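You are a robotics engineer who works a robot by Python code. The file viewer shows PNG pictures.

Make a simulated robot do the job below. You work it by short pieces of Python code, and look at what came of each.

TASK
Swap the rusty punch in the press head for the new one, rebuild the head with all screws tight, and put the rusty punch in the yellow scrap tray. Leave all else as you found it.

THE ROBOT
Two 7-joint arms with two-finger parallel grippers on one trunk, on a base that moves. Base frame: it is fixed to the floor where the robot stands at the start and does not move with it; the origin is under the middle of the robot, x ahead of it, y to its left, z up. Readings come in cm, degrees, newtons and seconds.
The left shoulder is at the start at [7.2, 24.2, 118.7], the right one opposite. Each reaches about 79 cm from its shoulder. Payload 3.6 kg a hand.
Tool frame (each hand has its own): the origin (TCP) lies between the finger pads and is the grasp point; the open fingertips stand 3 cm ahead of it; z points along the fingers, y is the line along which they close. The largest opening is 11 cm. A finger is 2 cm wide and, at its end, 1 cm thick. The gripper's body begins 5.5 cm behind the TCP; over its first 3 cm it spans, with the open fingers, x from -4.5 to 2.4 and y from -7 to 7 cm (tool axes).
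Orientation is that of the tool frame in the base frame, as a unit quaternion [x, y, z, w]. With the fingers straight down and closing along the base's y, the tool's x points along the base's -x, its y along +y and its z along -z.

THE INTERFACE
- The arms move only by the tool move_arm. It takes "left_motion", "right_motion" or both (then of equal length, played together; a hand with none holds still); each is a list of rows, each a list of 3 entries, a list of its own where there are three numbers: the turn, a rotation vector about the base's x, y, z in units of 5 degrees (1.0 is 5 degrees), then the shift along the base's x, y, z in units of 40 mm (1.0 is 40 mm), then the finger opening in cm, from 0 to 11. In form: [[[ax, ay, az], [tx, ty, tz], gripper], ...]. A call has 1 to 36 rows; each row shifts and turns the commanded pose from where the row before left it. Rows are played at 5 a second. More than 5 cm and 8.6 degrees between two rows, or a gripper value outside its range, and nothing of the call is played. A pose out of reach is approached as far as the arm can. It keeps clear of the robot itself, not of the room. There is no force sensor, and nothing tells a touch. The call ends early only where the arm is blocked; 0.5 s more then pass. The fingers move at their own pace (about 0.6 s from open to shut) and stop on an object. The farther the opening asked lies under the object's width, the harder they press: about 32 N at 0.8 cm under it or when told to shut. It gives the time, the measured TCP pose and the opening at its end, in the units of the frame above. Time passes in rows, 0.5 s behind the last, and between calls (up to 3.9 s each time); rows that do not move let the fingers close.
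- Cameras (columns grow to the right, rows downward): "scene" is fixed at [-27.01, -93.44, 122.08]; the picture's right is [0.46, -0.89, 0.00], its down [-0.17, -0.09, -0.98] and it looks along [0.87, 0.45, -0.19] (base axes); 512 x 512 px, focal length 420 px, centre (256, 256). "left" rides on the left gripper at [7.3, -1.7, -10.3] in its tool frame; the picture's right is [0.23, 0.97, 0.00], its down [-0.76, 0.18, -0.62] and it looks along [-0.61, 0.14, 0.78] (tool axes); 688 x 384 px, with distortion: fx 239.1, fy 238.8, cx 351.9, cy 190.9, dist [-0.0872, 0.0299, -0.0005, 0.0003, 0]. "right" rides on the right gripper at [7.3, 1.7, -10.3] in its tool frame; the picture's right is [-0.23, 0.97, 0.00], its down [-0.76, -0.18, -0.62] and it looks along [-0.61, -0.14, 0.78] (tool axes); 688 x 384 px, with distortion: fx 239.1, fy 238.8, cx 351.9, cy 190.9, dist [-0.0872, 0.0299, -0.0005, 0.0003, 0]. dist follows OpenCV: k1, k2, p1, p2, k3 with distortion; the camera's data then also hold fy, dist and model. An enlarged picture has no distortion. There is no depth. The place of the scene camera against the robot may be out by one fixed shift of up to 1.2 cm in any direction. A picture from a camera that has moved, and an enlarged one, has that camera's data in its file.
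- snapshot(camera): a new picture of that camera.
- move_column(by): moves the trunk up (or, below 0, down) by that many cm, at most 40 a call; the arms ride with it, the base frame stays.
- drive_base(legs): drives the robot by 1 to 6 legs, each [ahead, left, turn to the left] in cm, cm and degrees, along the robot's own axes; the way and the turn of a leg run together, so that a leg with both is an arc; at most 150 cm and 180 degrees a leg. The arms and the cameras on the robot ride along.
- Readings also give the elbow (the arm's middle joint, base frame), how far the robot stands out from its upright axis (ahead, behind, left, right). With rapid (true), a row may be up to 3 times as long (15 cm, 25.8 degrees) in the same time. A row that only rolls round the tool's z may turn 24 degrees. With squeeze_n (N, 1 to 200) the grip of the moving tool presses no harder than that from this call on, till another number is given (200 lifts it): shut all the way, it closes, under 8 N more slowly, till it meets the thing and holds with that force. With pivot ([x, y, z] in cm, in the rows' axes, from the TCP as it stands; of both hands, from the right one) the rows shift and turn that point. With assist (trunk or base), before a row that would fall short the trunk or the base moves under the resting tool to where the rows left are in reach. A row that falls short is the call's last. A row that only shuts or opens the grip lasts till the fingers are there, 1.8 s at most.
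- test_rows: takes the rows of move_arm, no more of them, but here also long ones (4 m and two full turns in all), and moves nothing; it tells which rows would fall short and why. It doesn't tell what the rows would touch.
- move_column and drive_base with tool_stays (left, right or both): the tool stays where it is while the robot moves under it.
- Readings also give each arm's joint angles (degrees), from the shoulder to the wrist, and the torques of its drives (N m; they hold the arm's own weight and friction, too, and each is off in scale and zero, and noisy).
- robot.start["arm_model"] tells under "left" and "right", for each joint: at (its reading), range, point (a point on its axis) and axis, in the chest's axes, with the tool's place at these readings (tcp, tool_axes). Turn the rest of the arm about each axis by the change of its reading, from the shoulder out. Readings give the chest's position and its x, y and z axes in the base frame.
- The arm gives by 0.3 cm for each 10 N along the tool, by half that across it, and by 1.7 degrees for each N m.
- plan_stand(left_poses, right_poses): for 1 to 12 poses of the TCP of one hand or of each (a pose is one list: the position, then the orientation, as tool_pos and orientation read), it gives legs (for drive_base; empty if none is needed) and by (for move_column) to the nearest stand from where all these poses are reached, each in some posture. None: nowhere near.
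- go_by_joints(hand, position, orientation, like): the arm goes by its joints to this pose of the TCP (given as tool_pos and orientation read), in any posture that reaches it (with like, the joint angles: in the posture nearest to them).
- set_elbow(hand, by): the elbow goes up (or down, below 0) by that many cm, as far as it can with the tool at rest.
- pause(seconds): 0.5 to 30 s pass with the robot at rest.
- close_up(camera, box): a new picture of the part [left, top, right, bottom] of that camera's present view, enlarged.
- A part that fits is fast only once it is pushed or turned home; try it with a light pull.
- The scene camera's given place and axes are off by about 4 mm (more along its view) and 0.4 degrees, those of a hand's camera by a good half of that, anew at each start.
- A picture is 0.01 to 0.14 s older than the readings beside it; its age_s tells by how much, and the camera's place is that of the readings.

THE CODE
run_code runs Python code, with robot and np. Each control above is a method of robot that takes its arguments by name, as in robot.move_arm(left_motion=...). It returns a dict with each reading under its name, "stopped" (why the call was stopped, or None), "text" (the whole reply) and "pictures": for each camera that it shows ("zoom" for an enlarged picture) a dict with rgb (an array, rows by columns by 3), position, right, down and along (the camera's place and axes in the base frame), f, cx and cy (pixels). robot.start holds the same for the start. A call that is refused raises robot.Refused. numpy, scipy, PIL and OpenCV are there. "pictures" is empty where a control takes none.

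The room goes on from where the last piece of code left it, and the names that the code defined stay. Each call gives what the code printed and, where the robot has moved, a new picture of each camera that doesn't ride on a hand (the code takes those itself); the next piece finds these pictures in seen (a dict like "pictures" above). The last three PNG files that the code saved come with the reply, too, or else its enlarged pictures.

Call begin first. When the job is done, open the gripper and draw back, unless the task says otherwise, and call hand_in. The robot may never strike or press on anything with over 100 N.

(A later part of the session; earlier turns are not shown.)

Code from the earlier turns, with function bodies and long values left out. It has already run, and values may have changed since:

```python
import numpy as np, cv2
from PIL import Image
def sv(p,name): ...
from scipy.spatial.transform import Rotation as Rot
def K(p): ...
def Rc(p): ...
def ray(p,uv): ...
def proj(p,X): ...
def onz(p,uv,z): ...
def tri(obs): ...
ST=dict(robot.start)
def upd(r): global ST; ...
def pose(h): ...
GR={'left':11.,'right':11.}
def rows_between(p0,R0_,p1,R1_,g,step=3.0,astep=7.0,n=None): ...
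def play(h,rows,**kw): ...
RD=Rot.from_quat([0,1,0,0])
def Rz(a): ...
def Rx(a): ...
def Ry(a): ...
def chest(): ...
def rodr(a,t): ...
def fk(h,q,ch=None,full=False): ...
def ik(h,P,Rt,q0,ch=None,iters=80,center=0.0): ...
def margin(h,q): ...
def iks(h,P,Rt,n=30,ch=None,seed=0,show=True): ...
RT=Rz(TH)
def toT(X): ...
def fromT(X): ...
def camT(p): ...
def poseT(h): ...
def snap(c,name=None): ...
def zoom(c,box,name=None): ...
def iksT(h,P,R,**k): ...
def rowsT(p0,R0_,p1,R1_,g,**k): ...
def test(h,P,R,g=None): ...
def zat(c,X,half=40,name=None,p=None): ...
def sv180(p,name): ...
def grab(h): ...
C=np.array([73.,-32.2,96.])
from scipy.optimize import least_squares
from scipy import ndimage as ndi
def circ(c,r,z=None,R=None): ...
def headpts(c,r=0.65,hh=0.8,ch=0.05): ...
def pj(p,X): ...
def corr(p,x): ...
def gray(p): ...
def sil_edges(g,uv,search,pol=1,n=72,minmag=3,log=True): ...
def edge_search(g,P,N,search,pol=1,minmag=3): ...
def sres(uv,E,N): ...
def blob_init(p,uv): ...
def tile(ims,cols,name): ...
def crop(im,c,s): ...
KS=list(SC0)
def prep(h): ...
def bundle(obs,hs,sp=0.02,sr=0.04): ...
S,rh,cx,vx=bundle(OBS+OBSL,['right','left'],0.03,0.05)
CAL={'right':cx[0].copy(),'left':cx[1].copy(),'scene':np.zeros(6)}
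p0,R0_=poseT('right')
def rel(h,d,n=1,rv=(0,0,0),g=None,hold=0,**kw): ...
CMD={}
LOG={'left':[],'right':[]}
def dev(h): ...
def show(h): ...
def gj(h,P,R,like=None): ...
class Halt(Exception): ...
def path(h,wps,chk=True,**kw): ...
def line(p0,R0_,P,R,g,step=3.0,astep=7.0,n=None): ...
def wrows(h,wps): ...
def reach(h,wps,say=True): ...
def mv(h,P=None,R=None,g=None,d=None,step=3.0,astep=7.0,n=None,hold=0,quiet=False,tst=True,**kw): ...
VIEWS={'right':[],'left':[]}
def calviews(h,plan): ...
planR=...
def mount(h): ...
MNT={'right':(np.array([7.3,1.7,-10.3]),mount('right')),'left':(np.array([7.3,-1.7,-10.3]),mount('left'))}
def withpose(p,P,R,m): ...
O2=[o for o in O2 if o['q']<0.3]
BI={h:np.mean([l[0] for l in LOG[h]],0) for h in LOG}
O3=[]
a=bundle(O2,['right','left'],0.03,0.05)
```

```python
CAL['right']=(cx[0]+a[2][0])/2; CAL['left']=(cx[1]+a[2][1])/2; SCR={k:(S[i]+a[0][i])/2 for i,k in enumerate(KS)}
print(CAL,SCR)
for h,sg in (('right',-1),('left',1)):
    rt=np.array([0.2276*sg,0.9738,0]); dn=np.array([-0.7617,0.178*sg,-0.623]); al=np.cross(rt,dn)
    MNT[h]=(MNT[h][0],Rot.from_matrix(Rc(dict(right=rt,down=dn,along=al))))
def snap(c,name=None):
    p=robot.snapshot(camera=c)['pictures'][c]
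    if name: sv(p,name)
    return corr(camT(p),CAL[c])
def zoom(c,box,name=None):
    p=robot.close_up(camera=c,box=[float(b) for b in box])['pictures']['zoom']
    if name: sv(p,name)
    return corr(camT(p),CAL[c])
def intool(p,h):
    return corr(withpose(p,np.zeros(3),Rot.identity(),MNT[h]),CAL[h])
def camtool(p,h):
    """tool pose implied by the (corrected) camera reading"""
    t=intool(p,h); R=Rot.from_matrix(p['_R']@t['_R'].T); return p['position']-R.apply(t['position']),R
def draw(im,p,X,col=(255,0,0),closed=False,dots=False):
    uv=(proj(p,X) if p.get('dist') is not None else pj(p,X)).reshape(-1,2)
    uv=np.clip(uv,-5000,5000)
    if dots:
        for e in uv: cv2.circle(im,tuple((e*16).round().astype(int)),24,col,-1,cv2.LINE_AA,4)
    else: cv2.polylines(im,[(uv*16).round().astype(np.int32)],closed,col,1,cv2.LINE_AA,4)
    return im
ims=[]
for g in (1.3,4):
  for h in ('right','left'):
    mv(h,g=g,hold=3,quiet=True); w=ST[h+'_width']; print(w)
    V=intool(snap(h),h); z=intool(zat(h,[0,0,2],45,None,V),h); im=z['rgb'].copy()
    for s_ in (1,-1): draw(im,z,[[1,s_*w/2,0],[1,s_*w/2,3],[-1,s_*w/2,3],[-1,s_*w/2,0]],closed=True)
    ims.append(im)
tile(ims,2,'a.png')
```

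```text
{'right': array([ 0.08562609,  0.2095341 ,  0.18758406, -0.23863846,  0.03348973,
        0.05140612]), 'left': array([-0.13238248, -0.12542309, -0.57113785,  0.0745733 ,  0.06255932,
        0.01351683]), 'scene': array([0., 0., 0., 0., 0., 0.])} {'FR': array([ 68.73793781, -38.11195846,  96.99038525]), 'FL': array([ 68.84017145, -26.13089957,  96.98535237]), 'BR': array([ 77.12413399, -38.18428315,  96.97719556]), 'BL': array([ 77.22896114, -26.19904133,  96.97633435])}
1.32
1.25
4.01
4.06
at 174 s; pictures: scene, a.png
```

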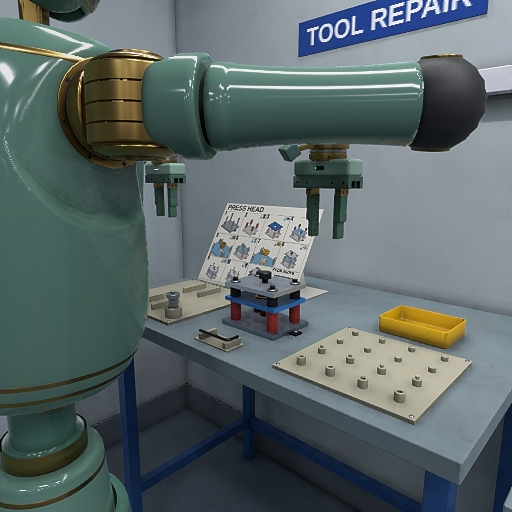

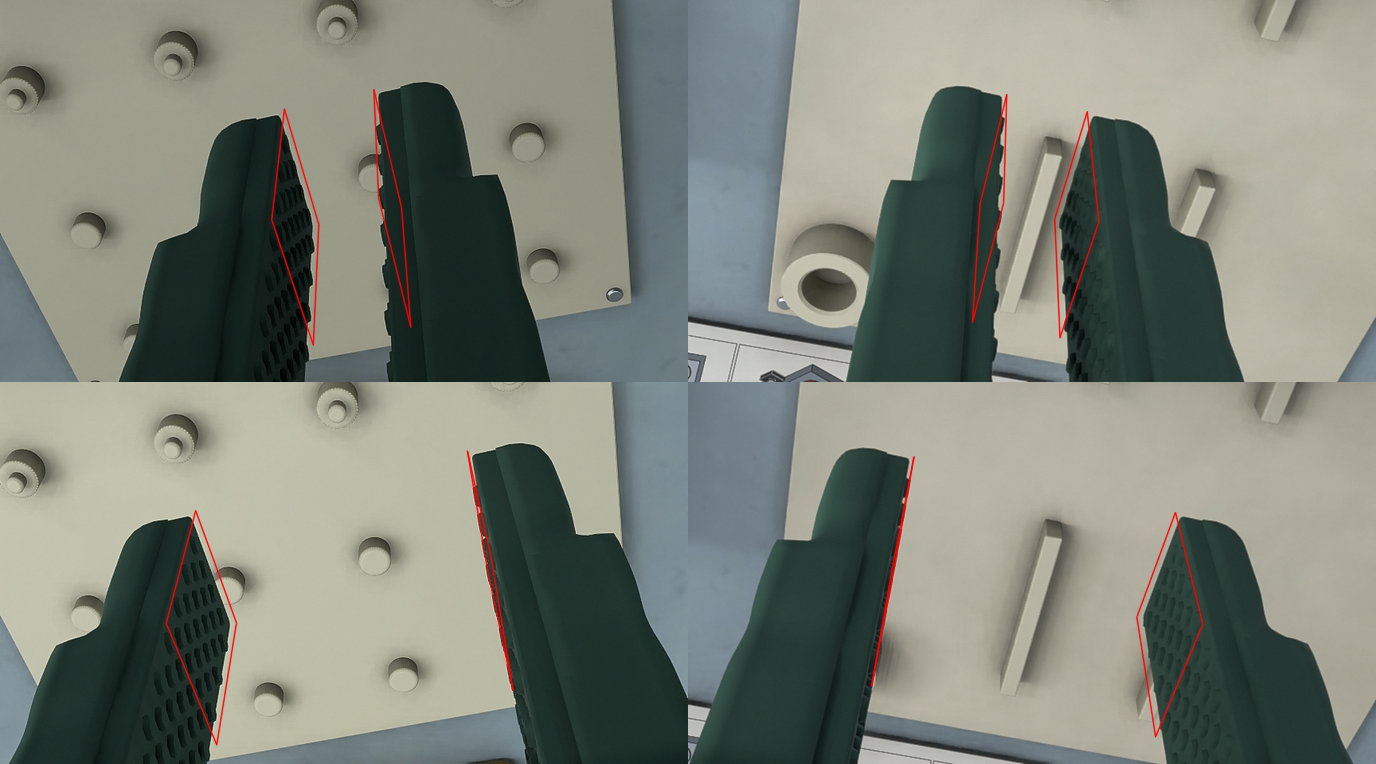

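```python
def ortho(p,c,z,half=(3,3),res=100,name=None,grid=None):
    """top view: image up = +u, image left = +v"""
    H=int(2*half[0]*res);W=int(2*half[1]*res)
    uu=c[0]+half[0]-(np.arange(H)+0.5)/res; vv=c[1]+half[1]-(np.arange(W)+0.5)/res
    U,V_=np.meshgrid(uu,vv,indexing='ij'); X=np.c_[U.ravel(),V_.ravel(),np.full(U.size,z)]
    uv=(proj(p,X) if p.get('dist') is not None else pj(p,X)).reshape(H,W,2).astype(np.float32)
    im=cv2.remap(p['rgb'],uv[...,0],uv[...,1],cv2.INTER_CUBIC)
    if grid:
        for u in np.arange(np.ceil((c[0]-half[0])/grid)*grid,c[0]+half[0],grid):
            y=int((c[0]+half[0]-u)*res); im[y:y+1,::4]=(255,255,0); cv2.putText(im,'%g'%round(u,2),(0,y),0,0.4,(255,0,0))
        for v in np.arange(np.ceil((c[1]-half[1])/grid)*grid,c[1]+half[1],grid):
            x=int((c[1]+half[1]-v)*res); im[::4,x:x+1]=(255,255,0); cv2.putText(im,'%g'%round(v,2),(x,10),0,0.4,(255,0,0))
    if name: Image.fromarray(im).save(name)
    return im
def gam(im,g=0.5): return (255*(im/255.)**g).astype(np.uint8)
mv('left',g=11,quiet=True)
mv('right',[57,-36,106],RD,g=11)
mv('right',[57,-33,97],RD,hold=2)
KV=[zat('right',[57,-32,87],48)]
mv('right',[54,-35,97],Rz(60)*RD,hold=2)
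KV.append(zat('right',[57,-32,87],60))
mv('right',[52,-33,95],RD,hold=2)
KV.append(zat('right',[57,-32,87],48))
tile([gam(k['rgb']) for k in KV],2,'a.png')
tile([gam(ortho(k,[57.5,-32],87.1,(3,6.5),80,grid=1)) for k in KV],1,'b.png')
```

```text
right cmd [ 57. -36. 106.] rpy [0. 0. 0.] dev [-0.09  0.2  -0.05] [-0.3  0.3 -0.3] w 11.01 q [86, 21, -89, 112, 119, -112, 127]
right cmd [ 57. -33.  97.] rpy [0. 0. 0.] dev [-0.2   0.23 -0.03] [-0.3  0.3 -0.3] w 11.01 q [74, 15, -91, 103, 104, -107, 122]
right cmd [ 54. -35.  97.] rpy [ 0.  0. 60.] dev [-0.04  0.22 -0.21] [ 0.1 -0.1 -0.2] w 11.01 q [70, 20, -89, 112, 102, -112, 68]
right cmd [ 52. -33.  95.] rpy [0. 0. 0.] dev [-0.28  0.12  0.02] [ 0.  -0.2 -0.1] w 11.01 q [71, 16, -95, 111, 98, -107, 131]
at 183 s; pictures: scene, a.png, b.png
```

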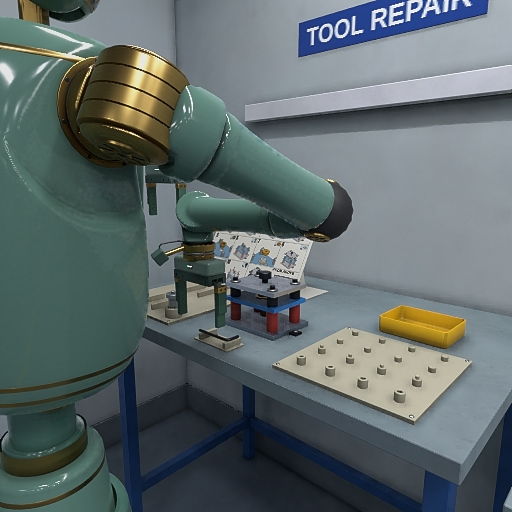

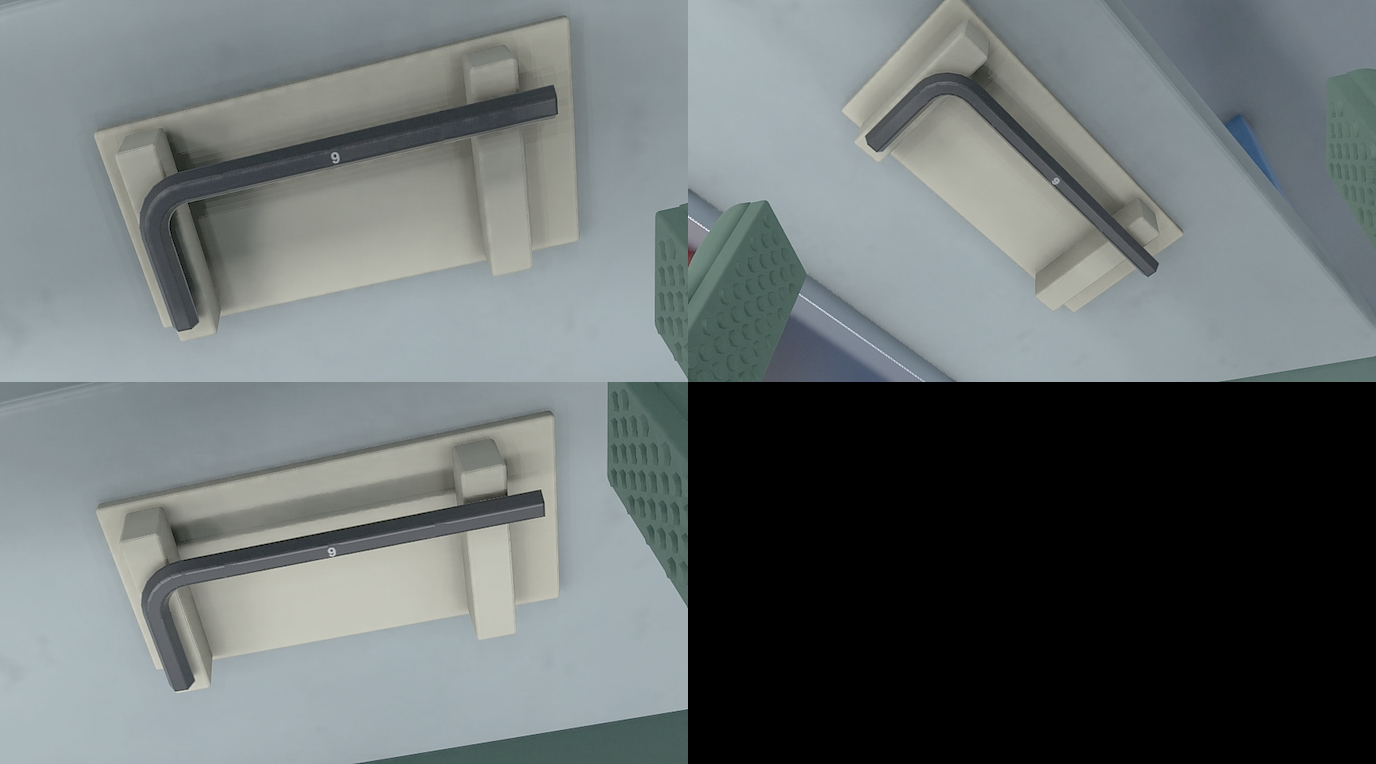

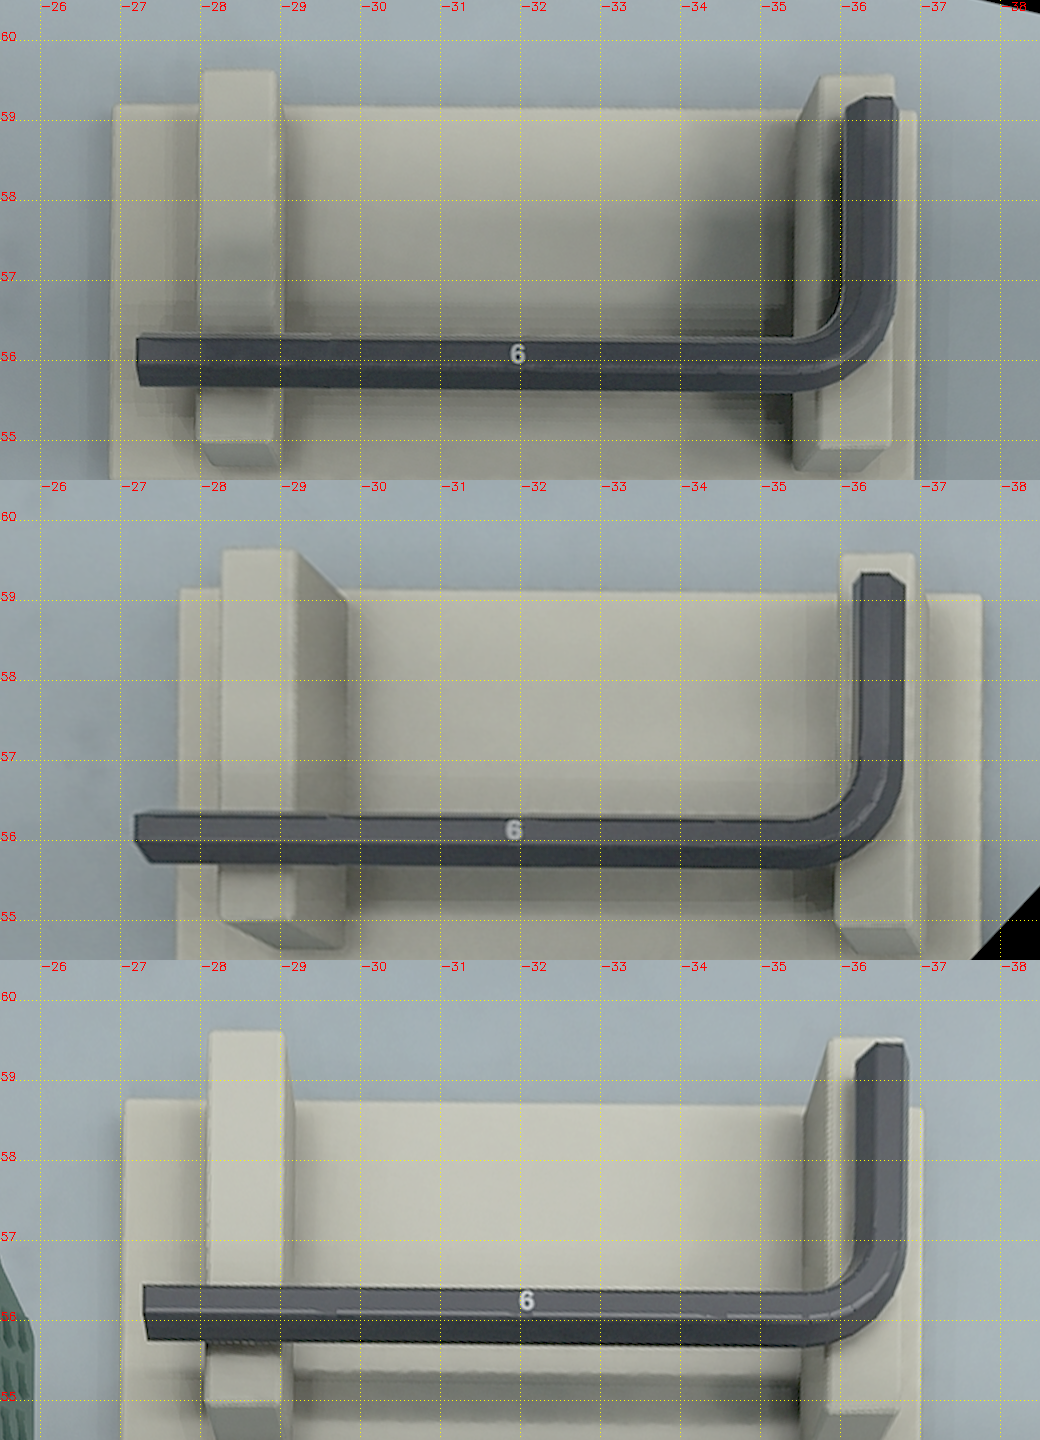

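```python
HX=np.radians(np.arange(6)*60.); HR=0.3/np.cos(np.pi/6)
# key frame: x=a (long leg to free end), z=s (short leg to tip), y=n ; origin at the axes' crossing
def keyparts(La=9.25,Ls=3.3):
    h=np.c_[HR*np.cos(HX),HR*np.sin(HX)]
    A=np.vstack([np.c_[np.full(6,x),h[:,1],h[:,0]] for x in (1.1,La)])
    B=np.vstack([np.c_[h[:,0],h[:,1],np.full(6,z)] for z in (1.1,Ls)])
    return A,B
def keyfit(views,P,R,dims=(9.25,3.3),fitdims=False,searches=(14,6,3),prior=(0.3,0.3,0.3,3,3,3),mask=None,name=None):
    x=np.r_[np.zeros(6),dims]; gs=[np.log(gray(v)+15)*60 for v in views]
    def parts(x):
        Rk=R*Rot.from_rotvec(x[3:6],degrees=True); Pk=P+R.apply(x[:3])
        return [Rk.apply(q)+Pk for q in keyparts(*(x[6:] if fitdims else dims))],Pk,Rk
    for s in searches:
        ps,Pk,Rk=parts(x); ob=[]
        for vi,v in enumerate(views):
            c=pj(v,Pk+Rk.apply([[0.3,0,0.3],[1.1,0,0],[0,0,1.1]]))
            sc=v['f']/np.linalg.norm(Pk-v['position'])
            for j in (0,1):
                E,N=sil_edges(gs[vi],pj(v,ps[j]),s,n=160 if j==0 else 80,minmag=4)
                ok=np.linalg.norm(E[:,None]-c[None],axis=2).min(1)>0.45*sc
                if mask is not None: ok&=mask(vi,v,E)
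                ob.append((v,j,E[ok],N[ok]))
        def f(x):
            ps=parts(x)[0]; rr=np.concatenate([sres(pj(v,ps[j]),E,N) for v,j,E,N in ob]); k=max(s/6,0.6)
            return np.r_[np.sign(rr)*np.sqrt(np.log1p((rr/k)**2))*0.5,x[:6]/np.array(prior),(x[6:]-dims)/0.3]
        x=least_squares(f,x,x_scale=[.1]*3+[1]*3+[.1]*2).x
    ps,Pk,Rk=parts(x); rr=np.concatenate([sres(pj(v,ps[j]),E,N) for v,j,E,N in ob])
    print('keyfit',x.round(3),'n',len(rr),'med',np.median(np.abs(rr)).round(2))
    if name:
        ims=[]
        for v in views:
            im=gam(v['rgb'],0.6)
            for q in ps: cv2.polylines(im,[(cv2.convexHull(pj(v,q).astype(np.float32))*16).round().astype(np.int32)],True,(255,0,0),1,cv2.LINE_AA,4)
            ims.append(im)
        tile(ims,2,name)
    return Pk,Rk,x
Rk0=Rot.from_matrix(np.array([[0,1,0],[0,0,1],[1,0,0]]).T.astype(float))
print(Rk0.as_matrix(),np.linalg.det(np.array([[0,1,0],[0,0,1],[1,0,0]]).T))
KP0,KR0,x=keyfit(KV,np.array([55.92,-36.46,87.25]),Rz(-0.5)*Rk0,fitdims=True,name='a.png'); print(KP0,KR0.as_matrix().round(3))
```

```text
[[0. 0. 1.]
 [1. 0. 0.]
 [0. 1. 0.]] 1.0
keyfit [-1.000e-03 -2.500e-02 -2.100e-02  4.300e-01  1.500e-02  5.200e-02
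  9.183e+00  3.227e+00] n 583 med 1.07
[ 55.89857079 -36.4605198   87.2246352 ] [[ 0.008  0.007  1.   ]
 [ 1.    -0.001 -0.008]
 [ 0.001  1.    -0.008]]
at 183 s; pictures: a.png
```

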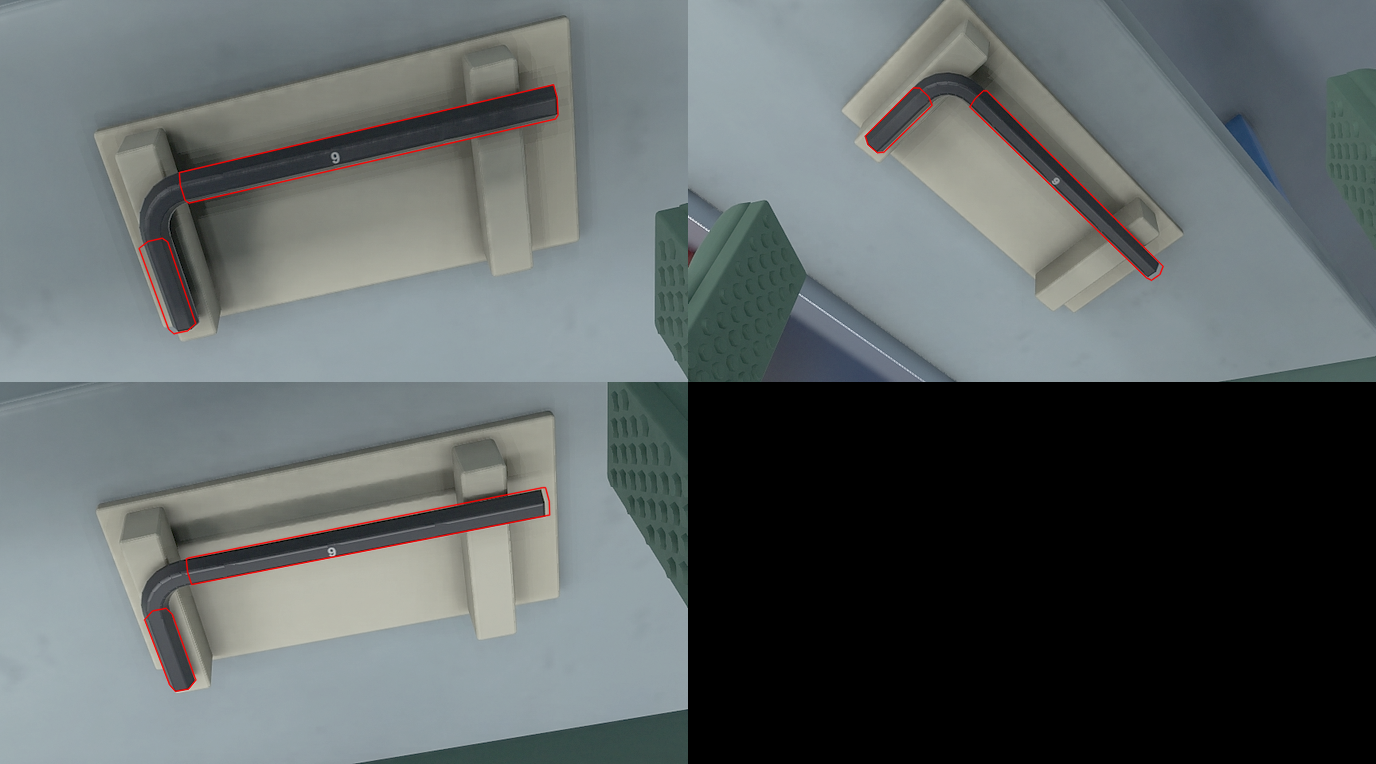

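```python
def fit_sil(views,ptsfn,x0,prior,searches=(8,3),pol=1,init=False,name=None,n=90,mask=None,logg=True):
    """ptsfn(x)-> 3D points of a convex body (or list of them)"""
    x0=np.array(x0,float); x=x0.copy(); prior=np.array(prior,float)
    gs=[(np.log(gray(v)+15)*60 if logg else gray(v)) for v in views]
    L=lambda x:(lambda r:r if isinstance(r,list) else [r])(ptsfn(x))
    for it,s in enumerate(searches):
        ob=[]
        for vi,(v,g) in enumerate(zip(views,gs)):
            for j,q in enumerate(L(x)):
                uv=pj(v,q)
                if init and it==0: uv=uv+blob_init(v,uv)[0]
                E,N=sil_edges(g,uv,s,pol[j] if isinstance(pol,list) else pol,n=n)
                if mask is not None: ok=mask(vi,v,j,E,N); E,N=E[ok],N[ok]
                ob.append((v,j,E,N))
        def raw(x):
            ps=L(x); return np.concatenate([sres(pj(v,ps[j]),E,N) for v,j,E,N in ob])
        if it==0: x=least_squares(lambda x:np.r_[raw(x)/3,(x-x0)/prior],x,x_scale=prior,loss='soft_l1').x
        def f(x):
            rr=raw(x); k=max(s/6,0.5)
            return np.r_[np.sign(rr)*np.sqrt(np.log1p((rr/k)**2))*0.5,(x-x0)/prior]
        x=least_squares(f,x,x_scale=prior).x
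    rr=raw(x); q=(len(rr),round(float(np.mean(np.abs(rr)<0.8)),2))
    ims=[]
    for v in views:
        im=gam(v['rgb'],0.7)
        for P in L(x): cv2.polylines(im,[(cv2.convexHull(pj(v,P).astype(np.float32))*16).round().astype(np.int32)],True,(255,0,0),1,cv2.LINE_AA,4)
        ims.append(im)
    if name: tile(ims,2,name)
    return x,q,ims
def hexpts(c,ang,af=0.63):
    return np.c_[af/2/np.cos(np.pi/6)*np.cos(HX+np.radians(ang)),af/2/np.cos(np.pi/6)*np.sin(HX+np.radians(ang)),np.zeros(6)]+c
def hexfit(v,c):
    """vertex direction (deg, mod 60) of the socket; returns angle, across flats, centre"""
    g=np.log(gray(v)+10)*60; t=np.linspace(0.15,0.85,12)[:,None]
    def score(a,af,c):
        H=hexpts(c,a,af);s=0
        out=[]
        for i in range(6):
            P=H[i]+(H[(i+1)%6]-H[i])*t; n=(H[i]+H[(i+1)%6])/2-c; n/=np.linalg.norm(n)
            a_,b_=pj(v,P+n*0.012),pj(v,P-n*0.012)
            out.append(abs(np.mean(ndi.map_coordinates(g,a_.T[::-1],order=1)-ndi.map_coordinates(g,b_.T[::-1],order=1))))
        return np.sum(np.sqrt(out))
    best=max((score(a,af,c),a,af) for a in np.arange(0,60,2.) for af in (0.61,0.63,0.65,0.67))
    from scipy.optimize import minimize
    x0=np.array([best[1],best[2],0,0])
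    r=minimize(lambda x:-score(x[0],x[1],c+[x[2],x[3],0]),x0,method='Nelder-Mead',options=dict(initial_simplex=np.vstack([x0,x0+np.diag([2,0.01,0.01,0.01])]),xatol=1e-3,fatol=1e-2))
    return r.x[0]%60,r.x[1],c+[r.x[2],r.x[3],0]
def see_head(h,c,dz=0.15,half=32,hexa=False):
    V=snap(h); z=zat(h,np.array(c)-[0,0,0.3],half,None,V)
    x,q,ims=fit_sil([z],lambda x:headpts(x,0.647,0.796),c,[0.5,0.5,dz],init=True)
    P,R=camtool(z,h); out=dict(x=x,q=q,im=ims[0],z=z,rel=x-P,P=P,R=R)
    if hexa:
        a_,af,cc=hexfit(z,x); out.update(ang=a_,af=af,hc=cc); draw(out['im'],z,hexpts(cc,a_,af),(0,255,0),True)
    return out
mv('right',[57,-36,104],RD,g=2.6)
mv('right',[*SCR['FR'][:2],104],RD,quiet=True)
mv('right',[*SCR['FR'][:2],101],RD,hold=2)
o=see_head('right',SCR['FR'],hexa=True); print({k:o[k] for k in ('x','q','rel','P','ang','af','hc')})
tile([o['im'],snap('right')['rgb']],2,'a.png')
ims=[]
for k in KS:
    for vi in (0,1,3,8,11):
        v=VIEWS['right'][vi]['z'].get(k)
        if v is None: continue
        v=corr(v,CAL['right']); x,q,im=fit_sil([v],lambda x:headpts(x,0.647,0.796),SCR[k],[0.5,0.5,0.05],init=True)
        a_,af,cc=hexfit(v,x); print(k,vi,q,round(a_,1),round(af,3),(cc-x).round(3))
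```

```text
right cmd [ 57. -36. 104.] rpy [0. 0. 0.] dev [-0.04  0.04  0.01] [ 0.1  0.  -0.3] w 2.65 q [83, 22, -89, 112, 115, -111, 126]
right cmd [ 68.74 -38.11 101.  ] rpy [0. 0. 0.] dev [-0.03  0.14 -0.05] [ 0.  -0.1 -0.3] w 2.65 q [78, 18, -83, 84, 110, -110, 101]
{'x': array([ 68.75754997, -38.21953738,  96.87248651]), 'q': (90, 0.71), 'rel': array([ 0.13873161, -0.13955509, -4.05168355]), 'P': array([ 68.61881836, -38.07998229, 100.92417006]), 'ang': np.float64(59.404853688535795), 'af': np.float64(0.6105993797718372), 'hc': array([ 68.73133657, -38.21171564,  96.87248651])}
FR 0 (90, 0.86) 58.2 0.609 [-0.014  0.023  0.   ]
FR 1 (74, 0.8) 59.5 0.617 [-0.005  0.01   0.   ]
FR 3 (88, 0.91) 0.2 0.611 [0.024 0.001 0.   ]
FR 8 (77, 0.32) 20.9 0.696 [0.01  0.027 0.   ]
FR 11 (84, 0.73) 1.6 0.614 [-0.006  0.015  0.   ]
FL 0 (90, 0.96) 60.0 0.615 [-0.021 -0.013  0.   ]
FL 1 (57, 0.79) 15.3 0.693 [0.004 0.059 0.   ]
FL 3 (90, 1.0) 0.6 0.593 [ 0.029 -0.037  0.   ]
FL 11 (90, 1.0) 59.1 0.616 [-0.013 -0.008  0.   ]
BR 0 (90, 0.99) 59.5 0.621 [-0.061  0.031  0.   ]
BR 1 (90, 0.96) 57.6 0.633 [-0.058  0.01   0.   ]
BR 8 (90, 1.0) 32.4 0.64 [-0.042  0.052  0.   ]
BR 11 (90, 1.0) 19.4 0.658 [ 0.001 -0.018  0.   ]
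BL 0 (90, 0.97) 0.1 0.626 [-0.064 -0.016  0.   ]
BL 1 (90, 0.98) 59.5 0.624 [-0.046 -0.047  0.   ]
BL 3 (90, 0.93) 32.7 0.606 [-0.011 -0.03   0.   ]
BL 8 (53, 0.62) 13.0 0.621 [-0.028 -0.006  0.   ]
BL 11 (90, 0.97) 55.9 0.601 [-0.024 -0.013  0.   ]
at 186 s; pictures: scene, a.png
```

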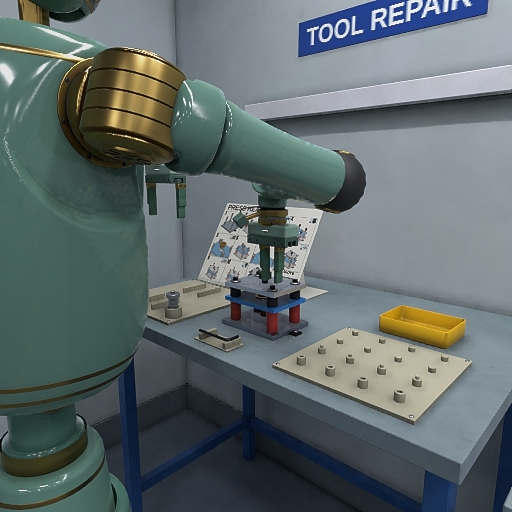

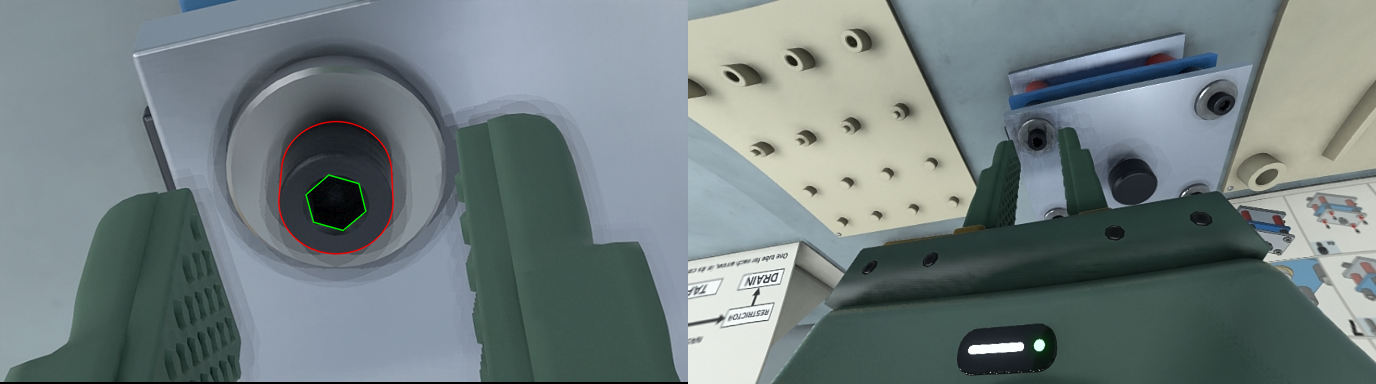

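```python
def wrench(h,t0):
    P,Rt,pts,axs=fk(h,ST[h+'_joint angles'],full=True)
    J=np.r_[np.cross(axs,(P-pts)/100).T,axs.T]
    dt=np.array(ST[h+'_joint torques'])-t0; Wt=1/np.array([.4,.4,.3,.3,.08,.08,.05])
    w=np.linalg.lstsq(J.T*Wt[:,None],dt*Wt,rcond=None)[0]
    return np.r_[toT(w[:3]).round(1),toT(w[3:]).round(2)]   # wrench the hand exerts
def tq(h): return np.array(ST[h+'_joint torques'])
mv('right',d=[0.12,-0.14,-1.6],step=0.8,hold=2)
o=see_head('right',SCR['FR']); print(o['q'],o['rel'].round(2)); t0=tq('right'); print(t0)
im1=o['im']
mv('right',g=0,hold=4); print(wrench('right',t0),tq('right'))
for a_ in (3,6,12,20):
    mv('right',R=Rz(a_)*RD,astep=3); print(wrench('right',t0),tq('right'))
mv('right',g=2.6,hold=3)
mv('right',d=[0,0,1.6],R=RD,hold=1)
o=see_head('right',SCR['FR'],hexa=True); print({k:o[k] for k in ('x','q','rel','ang','af')})
tile([im1,o['im']],2,'a.png')
```

```text
right cmd [ 68.86 -38.25  99.4 ] rpy [0. 0. 0.] dev [-0.17  0.08  0.03] [ 0.  -0.1 -0.3] w 2.65 q [76, 18, -83, 83, 108, -108, 99]
(88, 0.69) [ 0.08 -0.   -2.47]
[ 1.413e+01 -5.400e-01  8.330e+00  1.640e+00  4.000e-02 -1.100e-01
  1.000e-02]
right cmd [ 68.86 -38.25  99.4 ] rpy [0. 0. 0.] dev [-0.17  0.1   0.01] [ 0.  -0.1 -0.3] w 1.16 q [76, 18, -83, 83, 108, -108, 99]
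[ 1.    5.1  -1.2  -0.58  0.39 -0.04] [13.84 -2.65  7.94  2.09  0.39  0.29  0.05]
right cmd [ 68.86 -38.25  99.4 ] rpy [0. 0. 3.] dev [-0.19  0.1   0.01] [-0.1  0.1 -0.4] w 1.16 q [76, 18, -83, 83, 108, -108, 97]
[-2.    1.6   1.6  -0.2   0.08  0.1 ] [13.92 -1.86  8.69  2.56  0.5  -0.02 -0.09]
right cmd [ 68.86 -38.25  99.4 ] rpy [0. 0. 6.] dev [-0.18  0.1   0.01] [ 0.   0.  -0.3] w 1.16 q [76, 18, -83, 83, 108, -109, 93]
[ 4.4   4.8   0.8  -0.8   0.69  0.17] [14.77 -2.26  9.1   1.61 -0.04 -0.13 -0.16]
right cmd [ 68.86 -38.25  99.4 ] rpy [ 0.  0. 12.] dev [-0.19  0.1   0.02] [-0.2  0.2 -0.3] w 1.16 q [76, 18, -82, 83, 108, -110, 88]
[ 3.3   6.2   0.8  -0.8   0.86  0.13] [14.58 -3.09  8.86  2.06  0.42  0.18 -0.12]
right cmd [ 68.86 -38.25  99.4 ] rpy [ 0.  0. 20.] dev [-0.2   0.08  0.02] [-0.3 -0.2 -0.5] w 1.17 q [75, 18, -82, 83, 107, -110, 80]
[-1.4   3.8   1.3  -0.21 -0.16  0.18] [13.97 -3.    9.2   2.95  0.36  0.23 -0.17]
right cmd [ 68.86 -38.25  99.4 ] rpy [ 0.  0. 20.] dev [-0.09  0.13  0.12] [0.1 0.1 0.1] w 2.56 q [75, 18, -81, 83, 108, -110, 79]
right cmd [ 68.86 -38.25 101.  ] rpy [ 0.  0. -0.] dev [-0.13  0.21 -0.04] [-0.   0.1 -0. ] w 2.56 q [78, 18, -82, 84, 110, -110, 100]
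{'x': array([ 68.73540811, -38.14912722,  97.00110184]), 'q': (88, 0.75), 'rel': array([ 0.16190005, -0.14187357, -4.09462545]), 'ang': np.float64(12.203854574272754), 'af': np.float64(0.6152135022950356)}
at 193 s; pictures: scene, a.png
```

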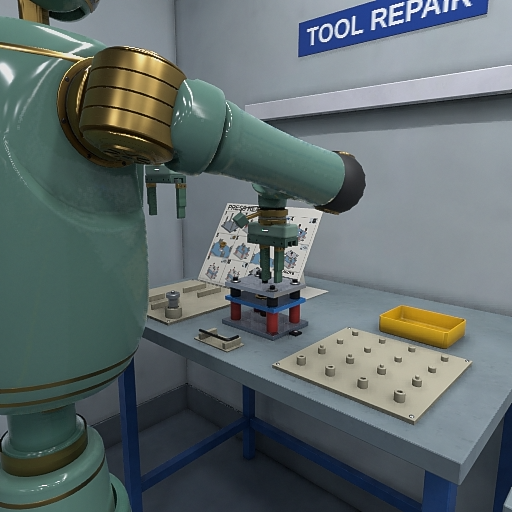

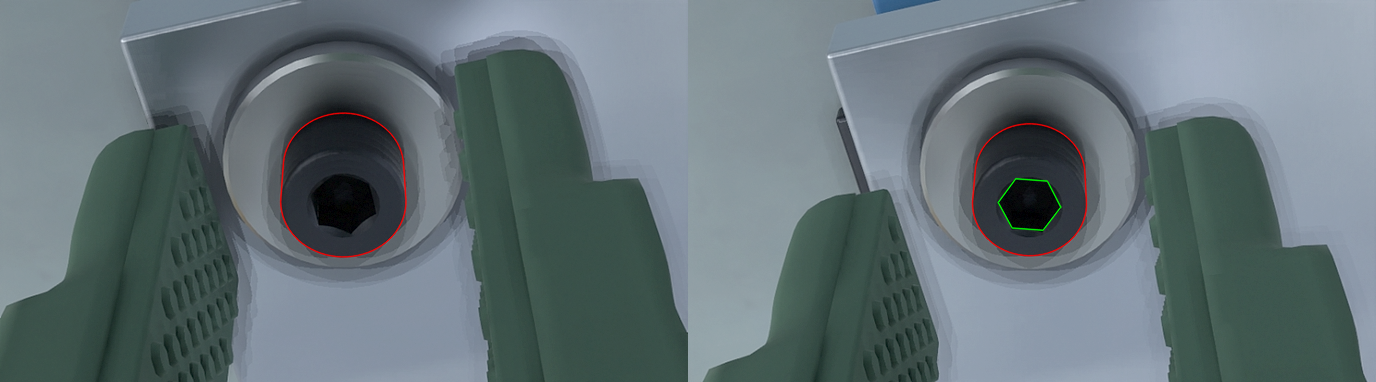

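```python
def t7(h,n=4):
    v=[ST[h+'_joint torques'][6]]
    for i in range(n-1): upd(robot.pause(seconds=0.5)); v.append(ST[h+'_joint torques'][6])
    return np.round(v,2)
mv('right',d=[0.1,-0.05,-1.6],R=Rz(30)*RD,step=0.8,astep=8,hold=1)
o=see_head('right',SCR['FR'],hexa=True); print(o['q'],o['rel'].round(2),o['ang']); print(t7('right'))
mv('right',g=0,hold=4,quiet=True); ims=[]
for a_ in (25,20,15,10,5,-5,-20,-40):
    mv('right',R=Rz(a_)*RD,astep=4,quiet=True); 
    z=zat('right',SCR['FR'],32); ims.append(gam(ortho(z,SCR['FR'],97.0,(0.8,0.8),150),0.45))
    print(a_,t7('right',3),dev('right')[1].round(1),ST['right_width'])
mv('right',g=2.6,hold=3)
mv('right',d=[0,0,1.6],R=RD,hold=1)
o=see_head('right',SCR['FR'],hexa=True); print({k:o[k] for k in ('x','q','rel','ang','af')})
tile(ims,4,'a.png'); tile([o['im']],1,'b.png')
```

```text
right cmd [ 68.96 -38.3   99.4 ] rpy [ 0.  0. 30.] dev [-0.15  0.15 -0.  ] [-0.3  0.  -0. ] w 2.56 q [74, 18, -80, 83, 106, -112, 70]
(88, 0.64) [ 0.06  0.09 -2.41] 11.02565992836736
[-0.02  0.01  0.    0.03]
25 [ 0.07 -0.07 -0.05] [-0.   0.4  0. ] 1.16
20 [ 0.08  0.06 -0.05] [ 0.3 -0.   0.2] 1.16
15 [0.13 0.07 0.06] [0.1 0.  0.1] 1.15
10 [ 0.16  0.05 -0.02] [ 0.  -0.1  0.1] 1.15
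5 [ 0.1  -0.04 -0.04] [-0.2 -0.3  0.2] 1.15
-5 [0.16 0.07 0.01] [-0.2  0.1 -0. ] 1.19
-20 [0.2  0.11 0.06] [-0.1  0.1  0.2] 1.2
-40 [0.18 0.01 0.04] [-0.2  0.3  0.3] 1.23
right cmd [ 68.96 -38.3   99.4 ] rpy [  0.   0. -40.] dev [-0.05  0.25  0.04] [-0.2  0.3 -0.2] w 2.61 q [79, 18, -87, 82, 109, -105, 138]
right cmd [ 68.96 -38.3  101.  ] rpy [ 0.  0. -0.] dev [-0.1   0.11  0.15] [-0.1 -0.1  0.1] w 2.61 q [78, 18, -82, 84, 110, -110, 100]
{'x': array([ 68.78757923, -38.22681799,  96.94199323]), 'q': (90, 0.72), 'rel': array([-0.03567298, -0.03575153, -4.18018152]), 'ang': np.float64(44.16316207941702), 'af': np.float64(0.6072934265936604)}
at 215 s; pictures: scene, a.png, b.png
```

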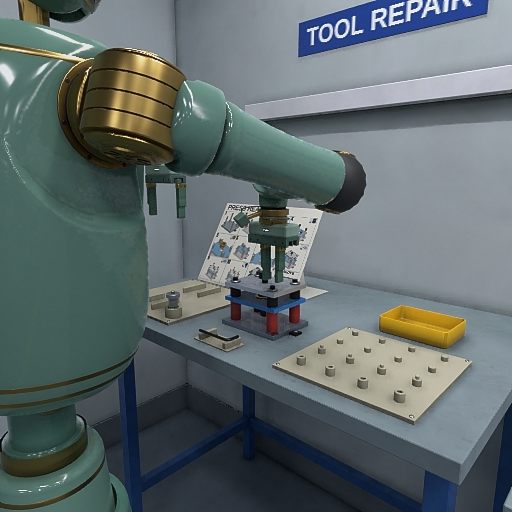

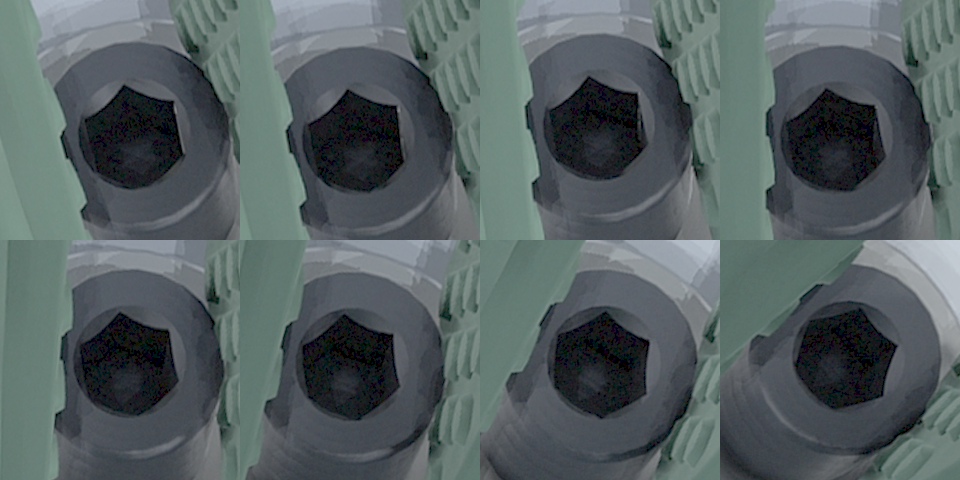

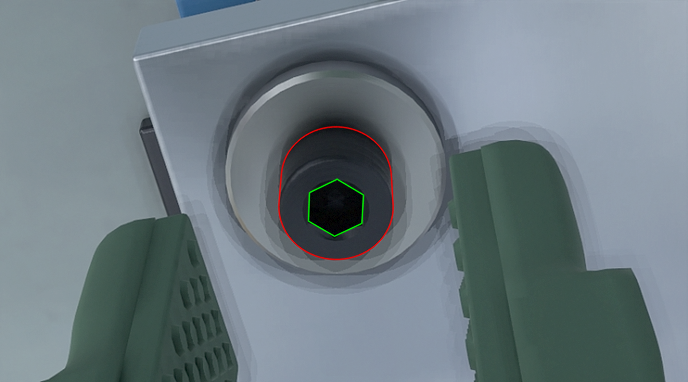

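```python
def roll(h,yaw0,yaw1,g,dz=0,astep=20,hold=0,**kw):
    p,R=CMD[h]; n=max(1,int(np.ceil(abs(yaw1-yaw0)/astep)))
    w=[(p+[0,0,dz*(i+1)/n],Rz(yaw0+(yaw1-yaw0)*(i+1)/n)*RD,g) for i in range(n)]
    return path(h,w+[w[-1]]*hold,**kw)
print(reach('right',[(CMD['right'][0],Rz(a_)*RD,2.6) for a_ in list(range(0,-61,-20))+list(range(-60,261,20))]))
roll('right',0,-60,2.6); mv('right',d=[0,0,-1.6],step=0.8,hold=1)
o=see_head('right',SCR['FR'],hexa=True); print(o['q'],o['rel'].round(2),o['ang'])
mv('right',g=0,hold=3,quiet=True); ims=[]; y=-60
for a_ in range(-30,121,30):
    roll('right',y,a_,0,astep=8); y=a_
    z=zat('right',SCR['FR'],32); ims.append(gam(ortho(z,SCR['FR'],97.0,(0.8,0.8),150),0.45))
    print(a_,tq('right')[6],dev('right')[0].round(2),dev('right')[1].round(1),ST['right_width'])
tile(ims,6,'a.png')
```

```text
True
right cmd [ 68.96 -38.3   99.4 ] rpy [  0.   0. -60.] dev [-0.15  0.28  0.04] [-0.1  0.   0.1] w 2.61 q [81, 18, -90, 83, 110, -102, 157]
(84, 0.86) [ 0.   -0.09 -2.51] 46.42894479074079
-30 -0.11 [-0.14  0.24  0.02] [0. 0. 0.] 1.18
0 -0.12 [-0.13  0.23  0.03] [-0.   0.2  0.1] 1.18
30 -0.04 [-0.15  0.05 -0.  ] [ 0.1  0.4 -0. ] 1.18
60 -0.07 [-0.15  0.05 -0.  ] [ 0.2  0.1 -0.2] 1.18
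90 0.03 [-0.15  0.05  0.01] [-0.1  0.2  0.3] 1.18
120 -0.03 [-0.14  0.04  0.03] [0.1 0.3 0.2] 1.18
at 225 s; pictures: scene, a.png
```

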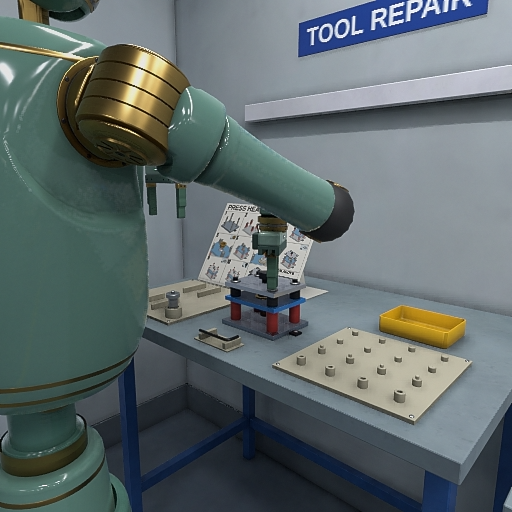

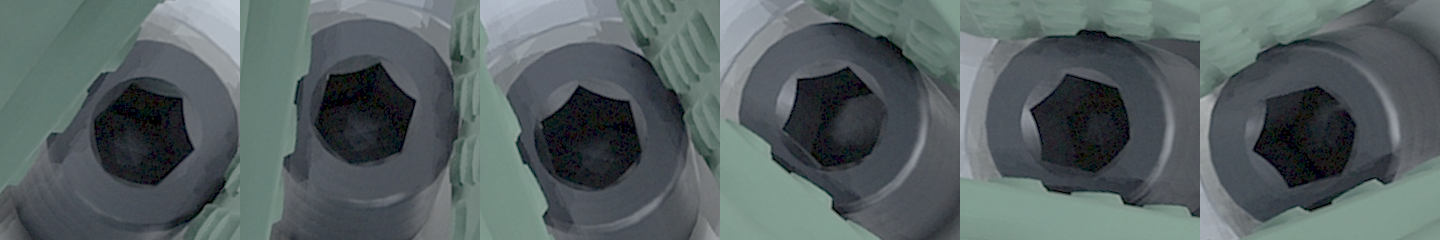

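```python
roll('right',120,255,0,dz=0.04); print(tq('right')[6]); show('right')
mv('right',g=2.6,hold=2,quiet=True)
o=see_head('right',SCR['FR']+[0,0,0.1],dz=0.3,hexa=True); print(o['q'],o['x'].round(2),o['rel'].round(2),o['ang']); ims=[o['im']]
roll('right',255,-60,2.6,dz=0.1,hold=1)
o=see_head('right',SCR['FR']+[0,0,0.1],dz=0.3,hexa=True); print(o['q'],o['x'].round(2),o['rel'].round(2),o['ang']); ims.append(o['im'])
mv('right',g=0,hold=2,quiet=True)
roll('right',-60,255,0,dz=0.11); print(tq('right')[6]); show('right')
mv('right',g=2.6,hold=2,quiet=True)
o=see_head('right',SCR['FR']+[0,0,0.2],dz=0.3,hexa=True); print(o['q'],o['x'].round(2),o['rel'].round(2),o['ang']); ims.append(o['im'])
roll('right',255,-60,2.6,hold=1)
o=see_head('right',SCR['FR']+[0,0,0.2],dz=0.3,hexa=True); print(o['q'],o['x'].round(2),o['rel'].round(2),o['ang']); ims.append(o['im'])
tile(ims,2,'a.png'); zat('scene',SCR['FR'],22,'b.png')
```

```text
-0.02
right cmd [ 68.96 -38.3   99.44] rpy [   0.    0. -105.] dev [-0.23  0.16 -0.04] [ 0.1 -0.1  0.2] w 1.17 q [60, 13, -59, 83, 102, -132, -150]
(79, 0.73) [ 68.68 -38.11  96.95] [-0.06  0.04 -2.47] 39.1200640264214
(84, 0.64) [ 68.7  -38.15  97.1 ] [-0.09 -0.02 -2.65] 0.5269349736555535
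0.05
right cmd [ 68.96 -38.3   99.65] rpy [   0.    0. -105.] dev [-0.17  0.18  0.25] [-0.1  0.2  0.2] w 1.07 q [61, 12, -59, 83, 103, -134, -150]
(84, 0.89) [ 68.66 -38.05  97.21] [-0.08 -0.03 -2.73] 32.11801309038505
(86, 0.79) [ 68.68 -38.14  97.16] [-0.09 -0.03 -2.76] 13.360509025387463
at 240 s; pictures: scene, a.png, b.png
```

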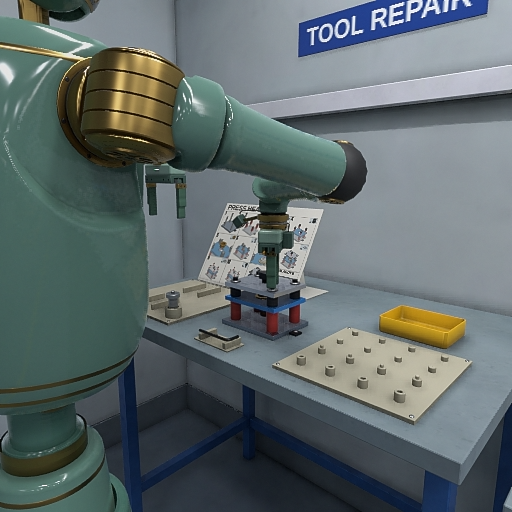

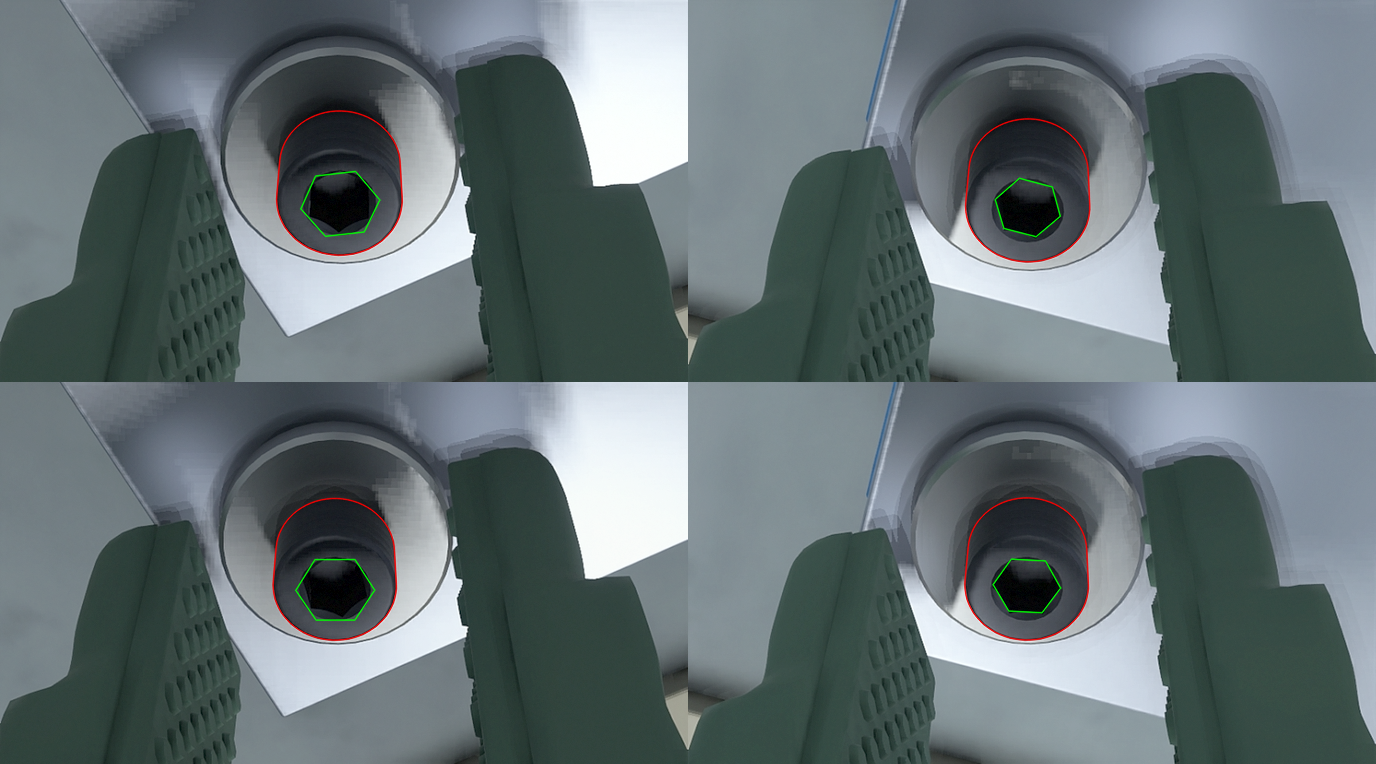

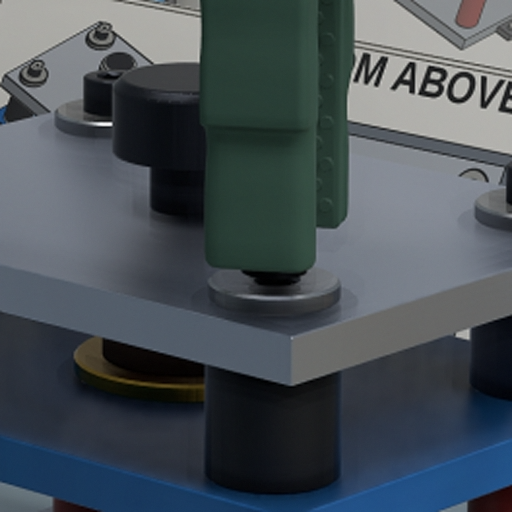

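```python
ZH={k:SCR[k][2] for k in KS}; ZH['FR']+=0.21
def center_on(h,k,depth=0.58,tol=0.04,maxit=2,yaw=None):
    for it in range(maxit):
        o=see_head(h,np.r_[SCR[k][:2],ZH[k]],dz=0.25)
        e=o['rel']-[0,0,-(3-depth)]
        if o['q'][1]<0.4 or np.abs(e[:2]).max()>0.5 or abs(e[2])>2.5: tile([o['im']],1,'a.png'); print(o['q'],o['rel']); raise Halt('vision')
        if np.abs(e[:2]).max()<tol and abs(e[2])<0.08: break
        mv(h,d=e,step=0.8,hold=1,quiet=True,tst=False)
    return o,e
def side(k,half=22):
    return zat('scene',np.r_[SCR[k][:2],96.9],half)
def stroke_out(h,k,y0=-60,y1=255):
    o,e=center_on(h,k)
    mv(h,g=0,hold=2,quiet=True); w0=ST[h+'_width']
    roll(h,y0,y1,0,dz=0.125*abs(y1-y0)/360); w1=ST[h+'_width']; t=tq(h)[6]; d=dev(h)[0]
    mv(h,g=2.6,hold=2,quiet=True); mv(h,d=[0,0,1.0],quiet=True,tst=False)
    roll(h,y1,y0,2.6)
    ZH[k]+=0.125*abs(y1-y0)/360
    print(k,'z',o['x'][2].round(2),'e',e.round(2),'w',w0,w1,'t',t,'dev',d.round(2),'ZH',round(ZH[k],2))
ims=[]
for i in range(4):
    stroke_out('right','FR'); ims.append(side('FR')['rgb'][150:380,140:380])
tile(ims,4,'a.png')
```

```text
FR z 97.17 e [-0.02  0.01  0.08] w 1.17 1.17 t 0.05 dev [-0.12  0.13  0.3 ] ZH 97.31
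FR z 97.21 e [-0.   -0.06  0.02] w 1.23 1.23 t -0.06 dev [-0.23  0.07  0.25] ZH 97.42
FR z 97.4 e [-0.07  0.09  0.  ] w 1.21 1.21 t 0.0 dev [-0.02  0.13  0.4 ] ZH 97.53
FR z 97.64 e [-0.12  0.16  0.21] w 1.08 1.08 t 0.03 dev [-0.02  0.14  0.39] ZH 97.64
at 285 s; pictures: scene, a.png
```

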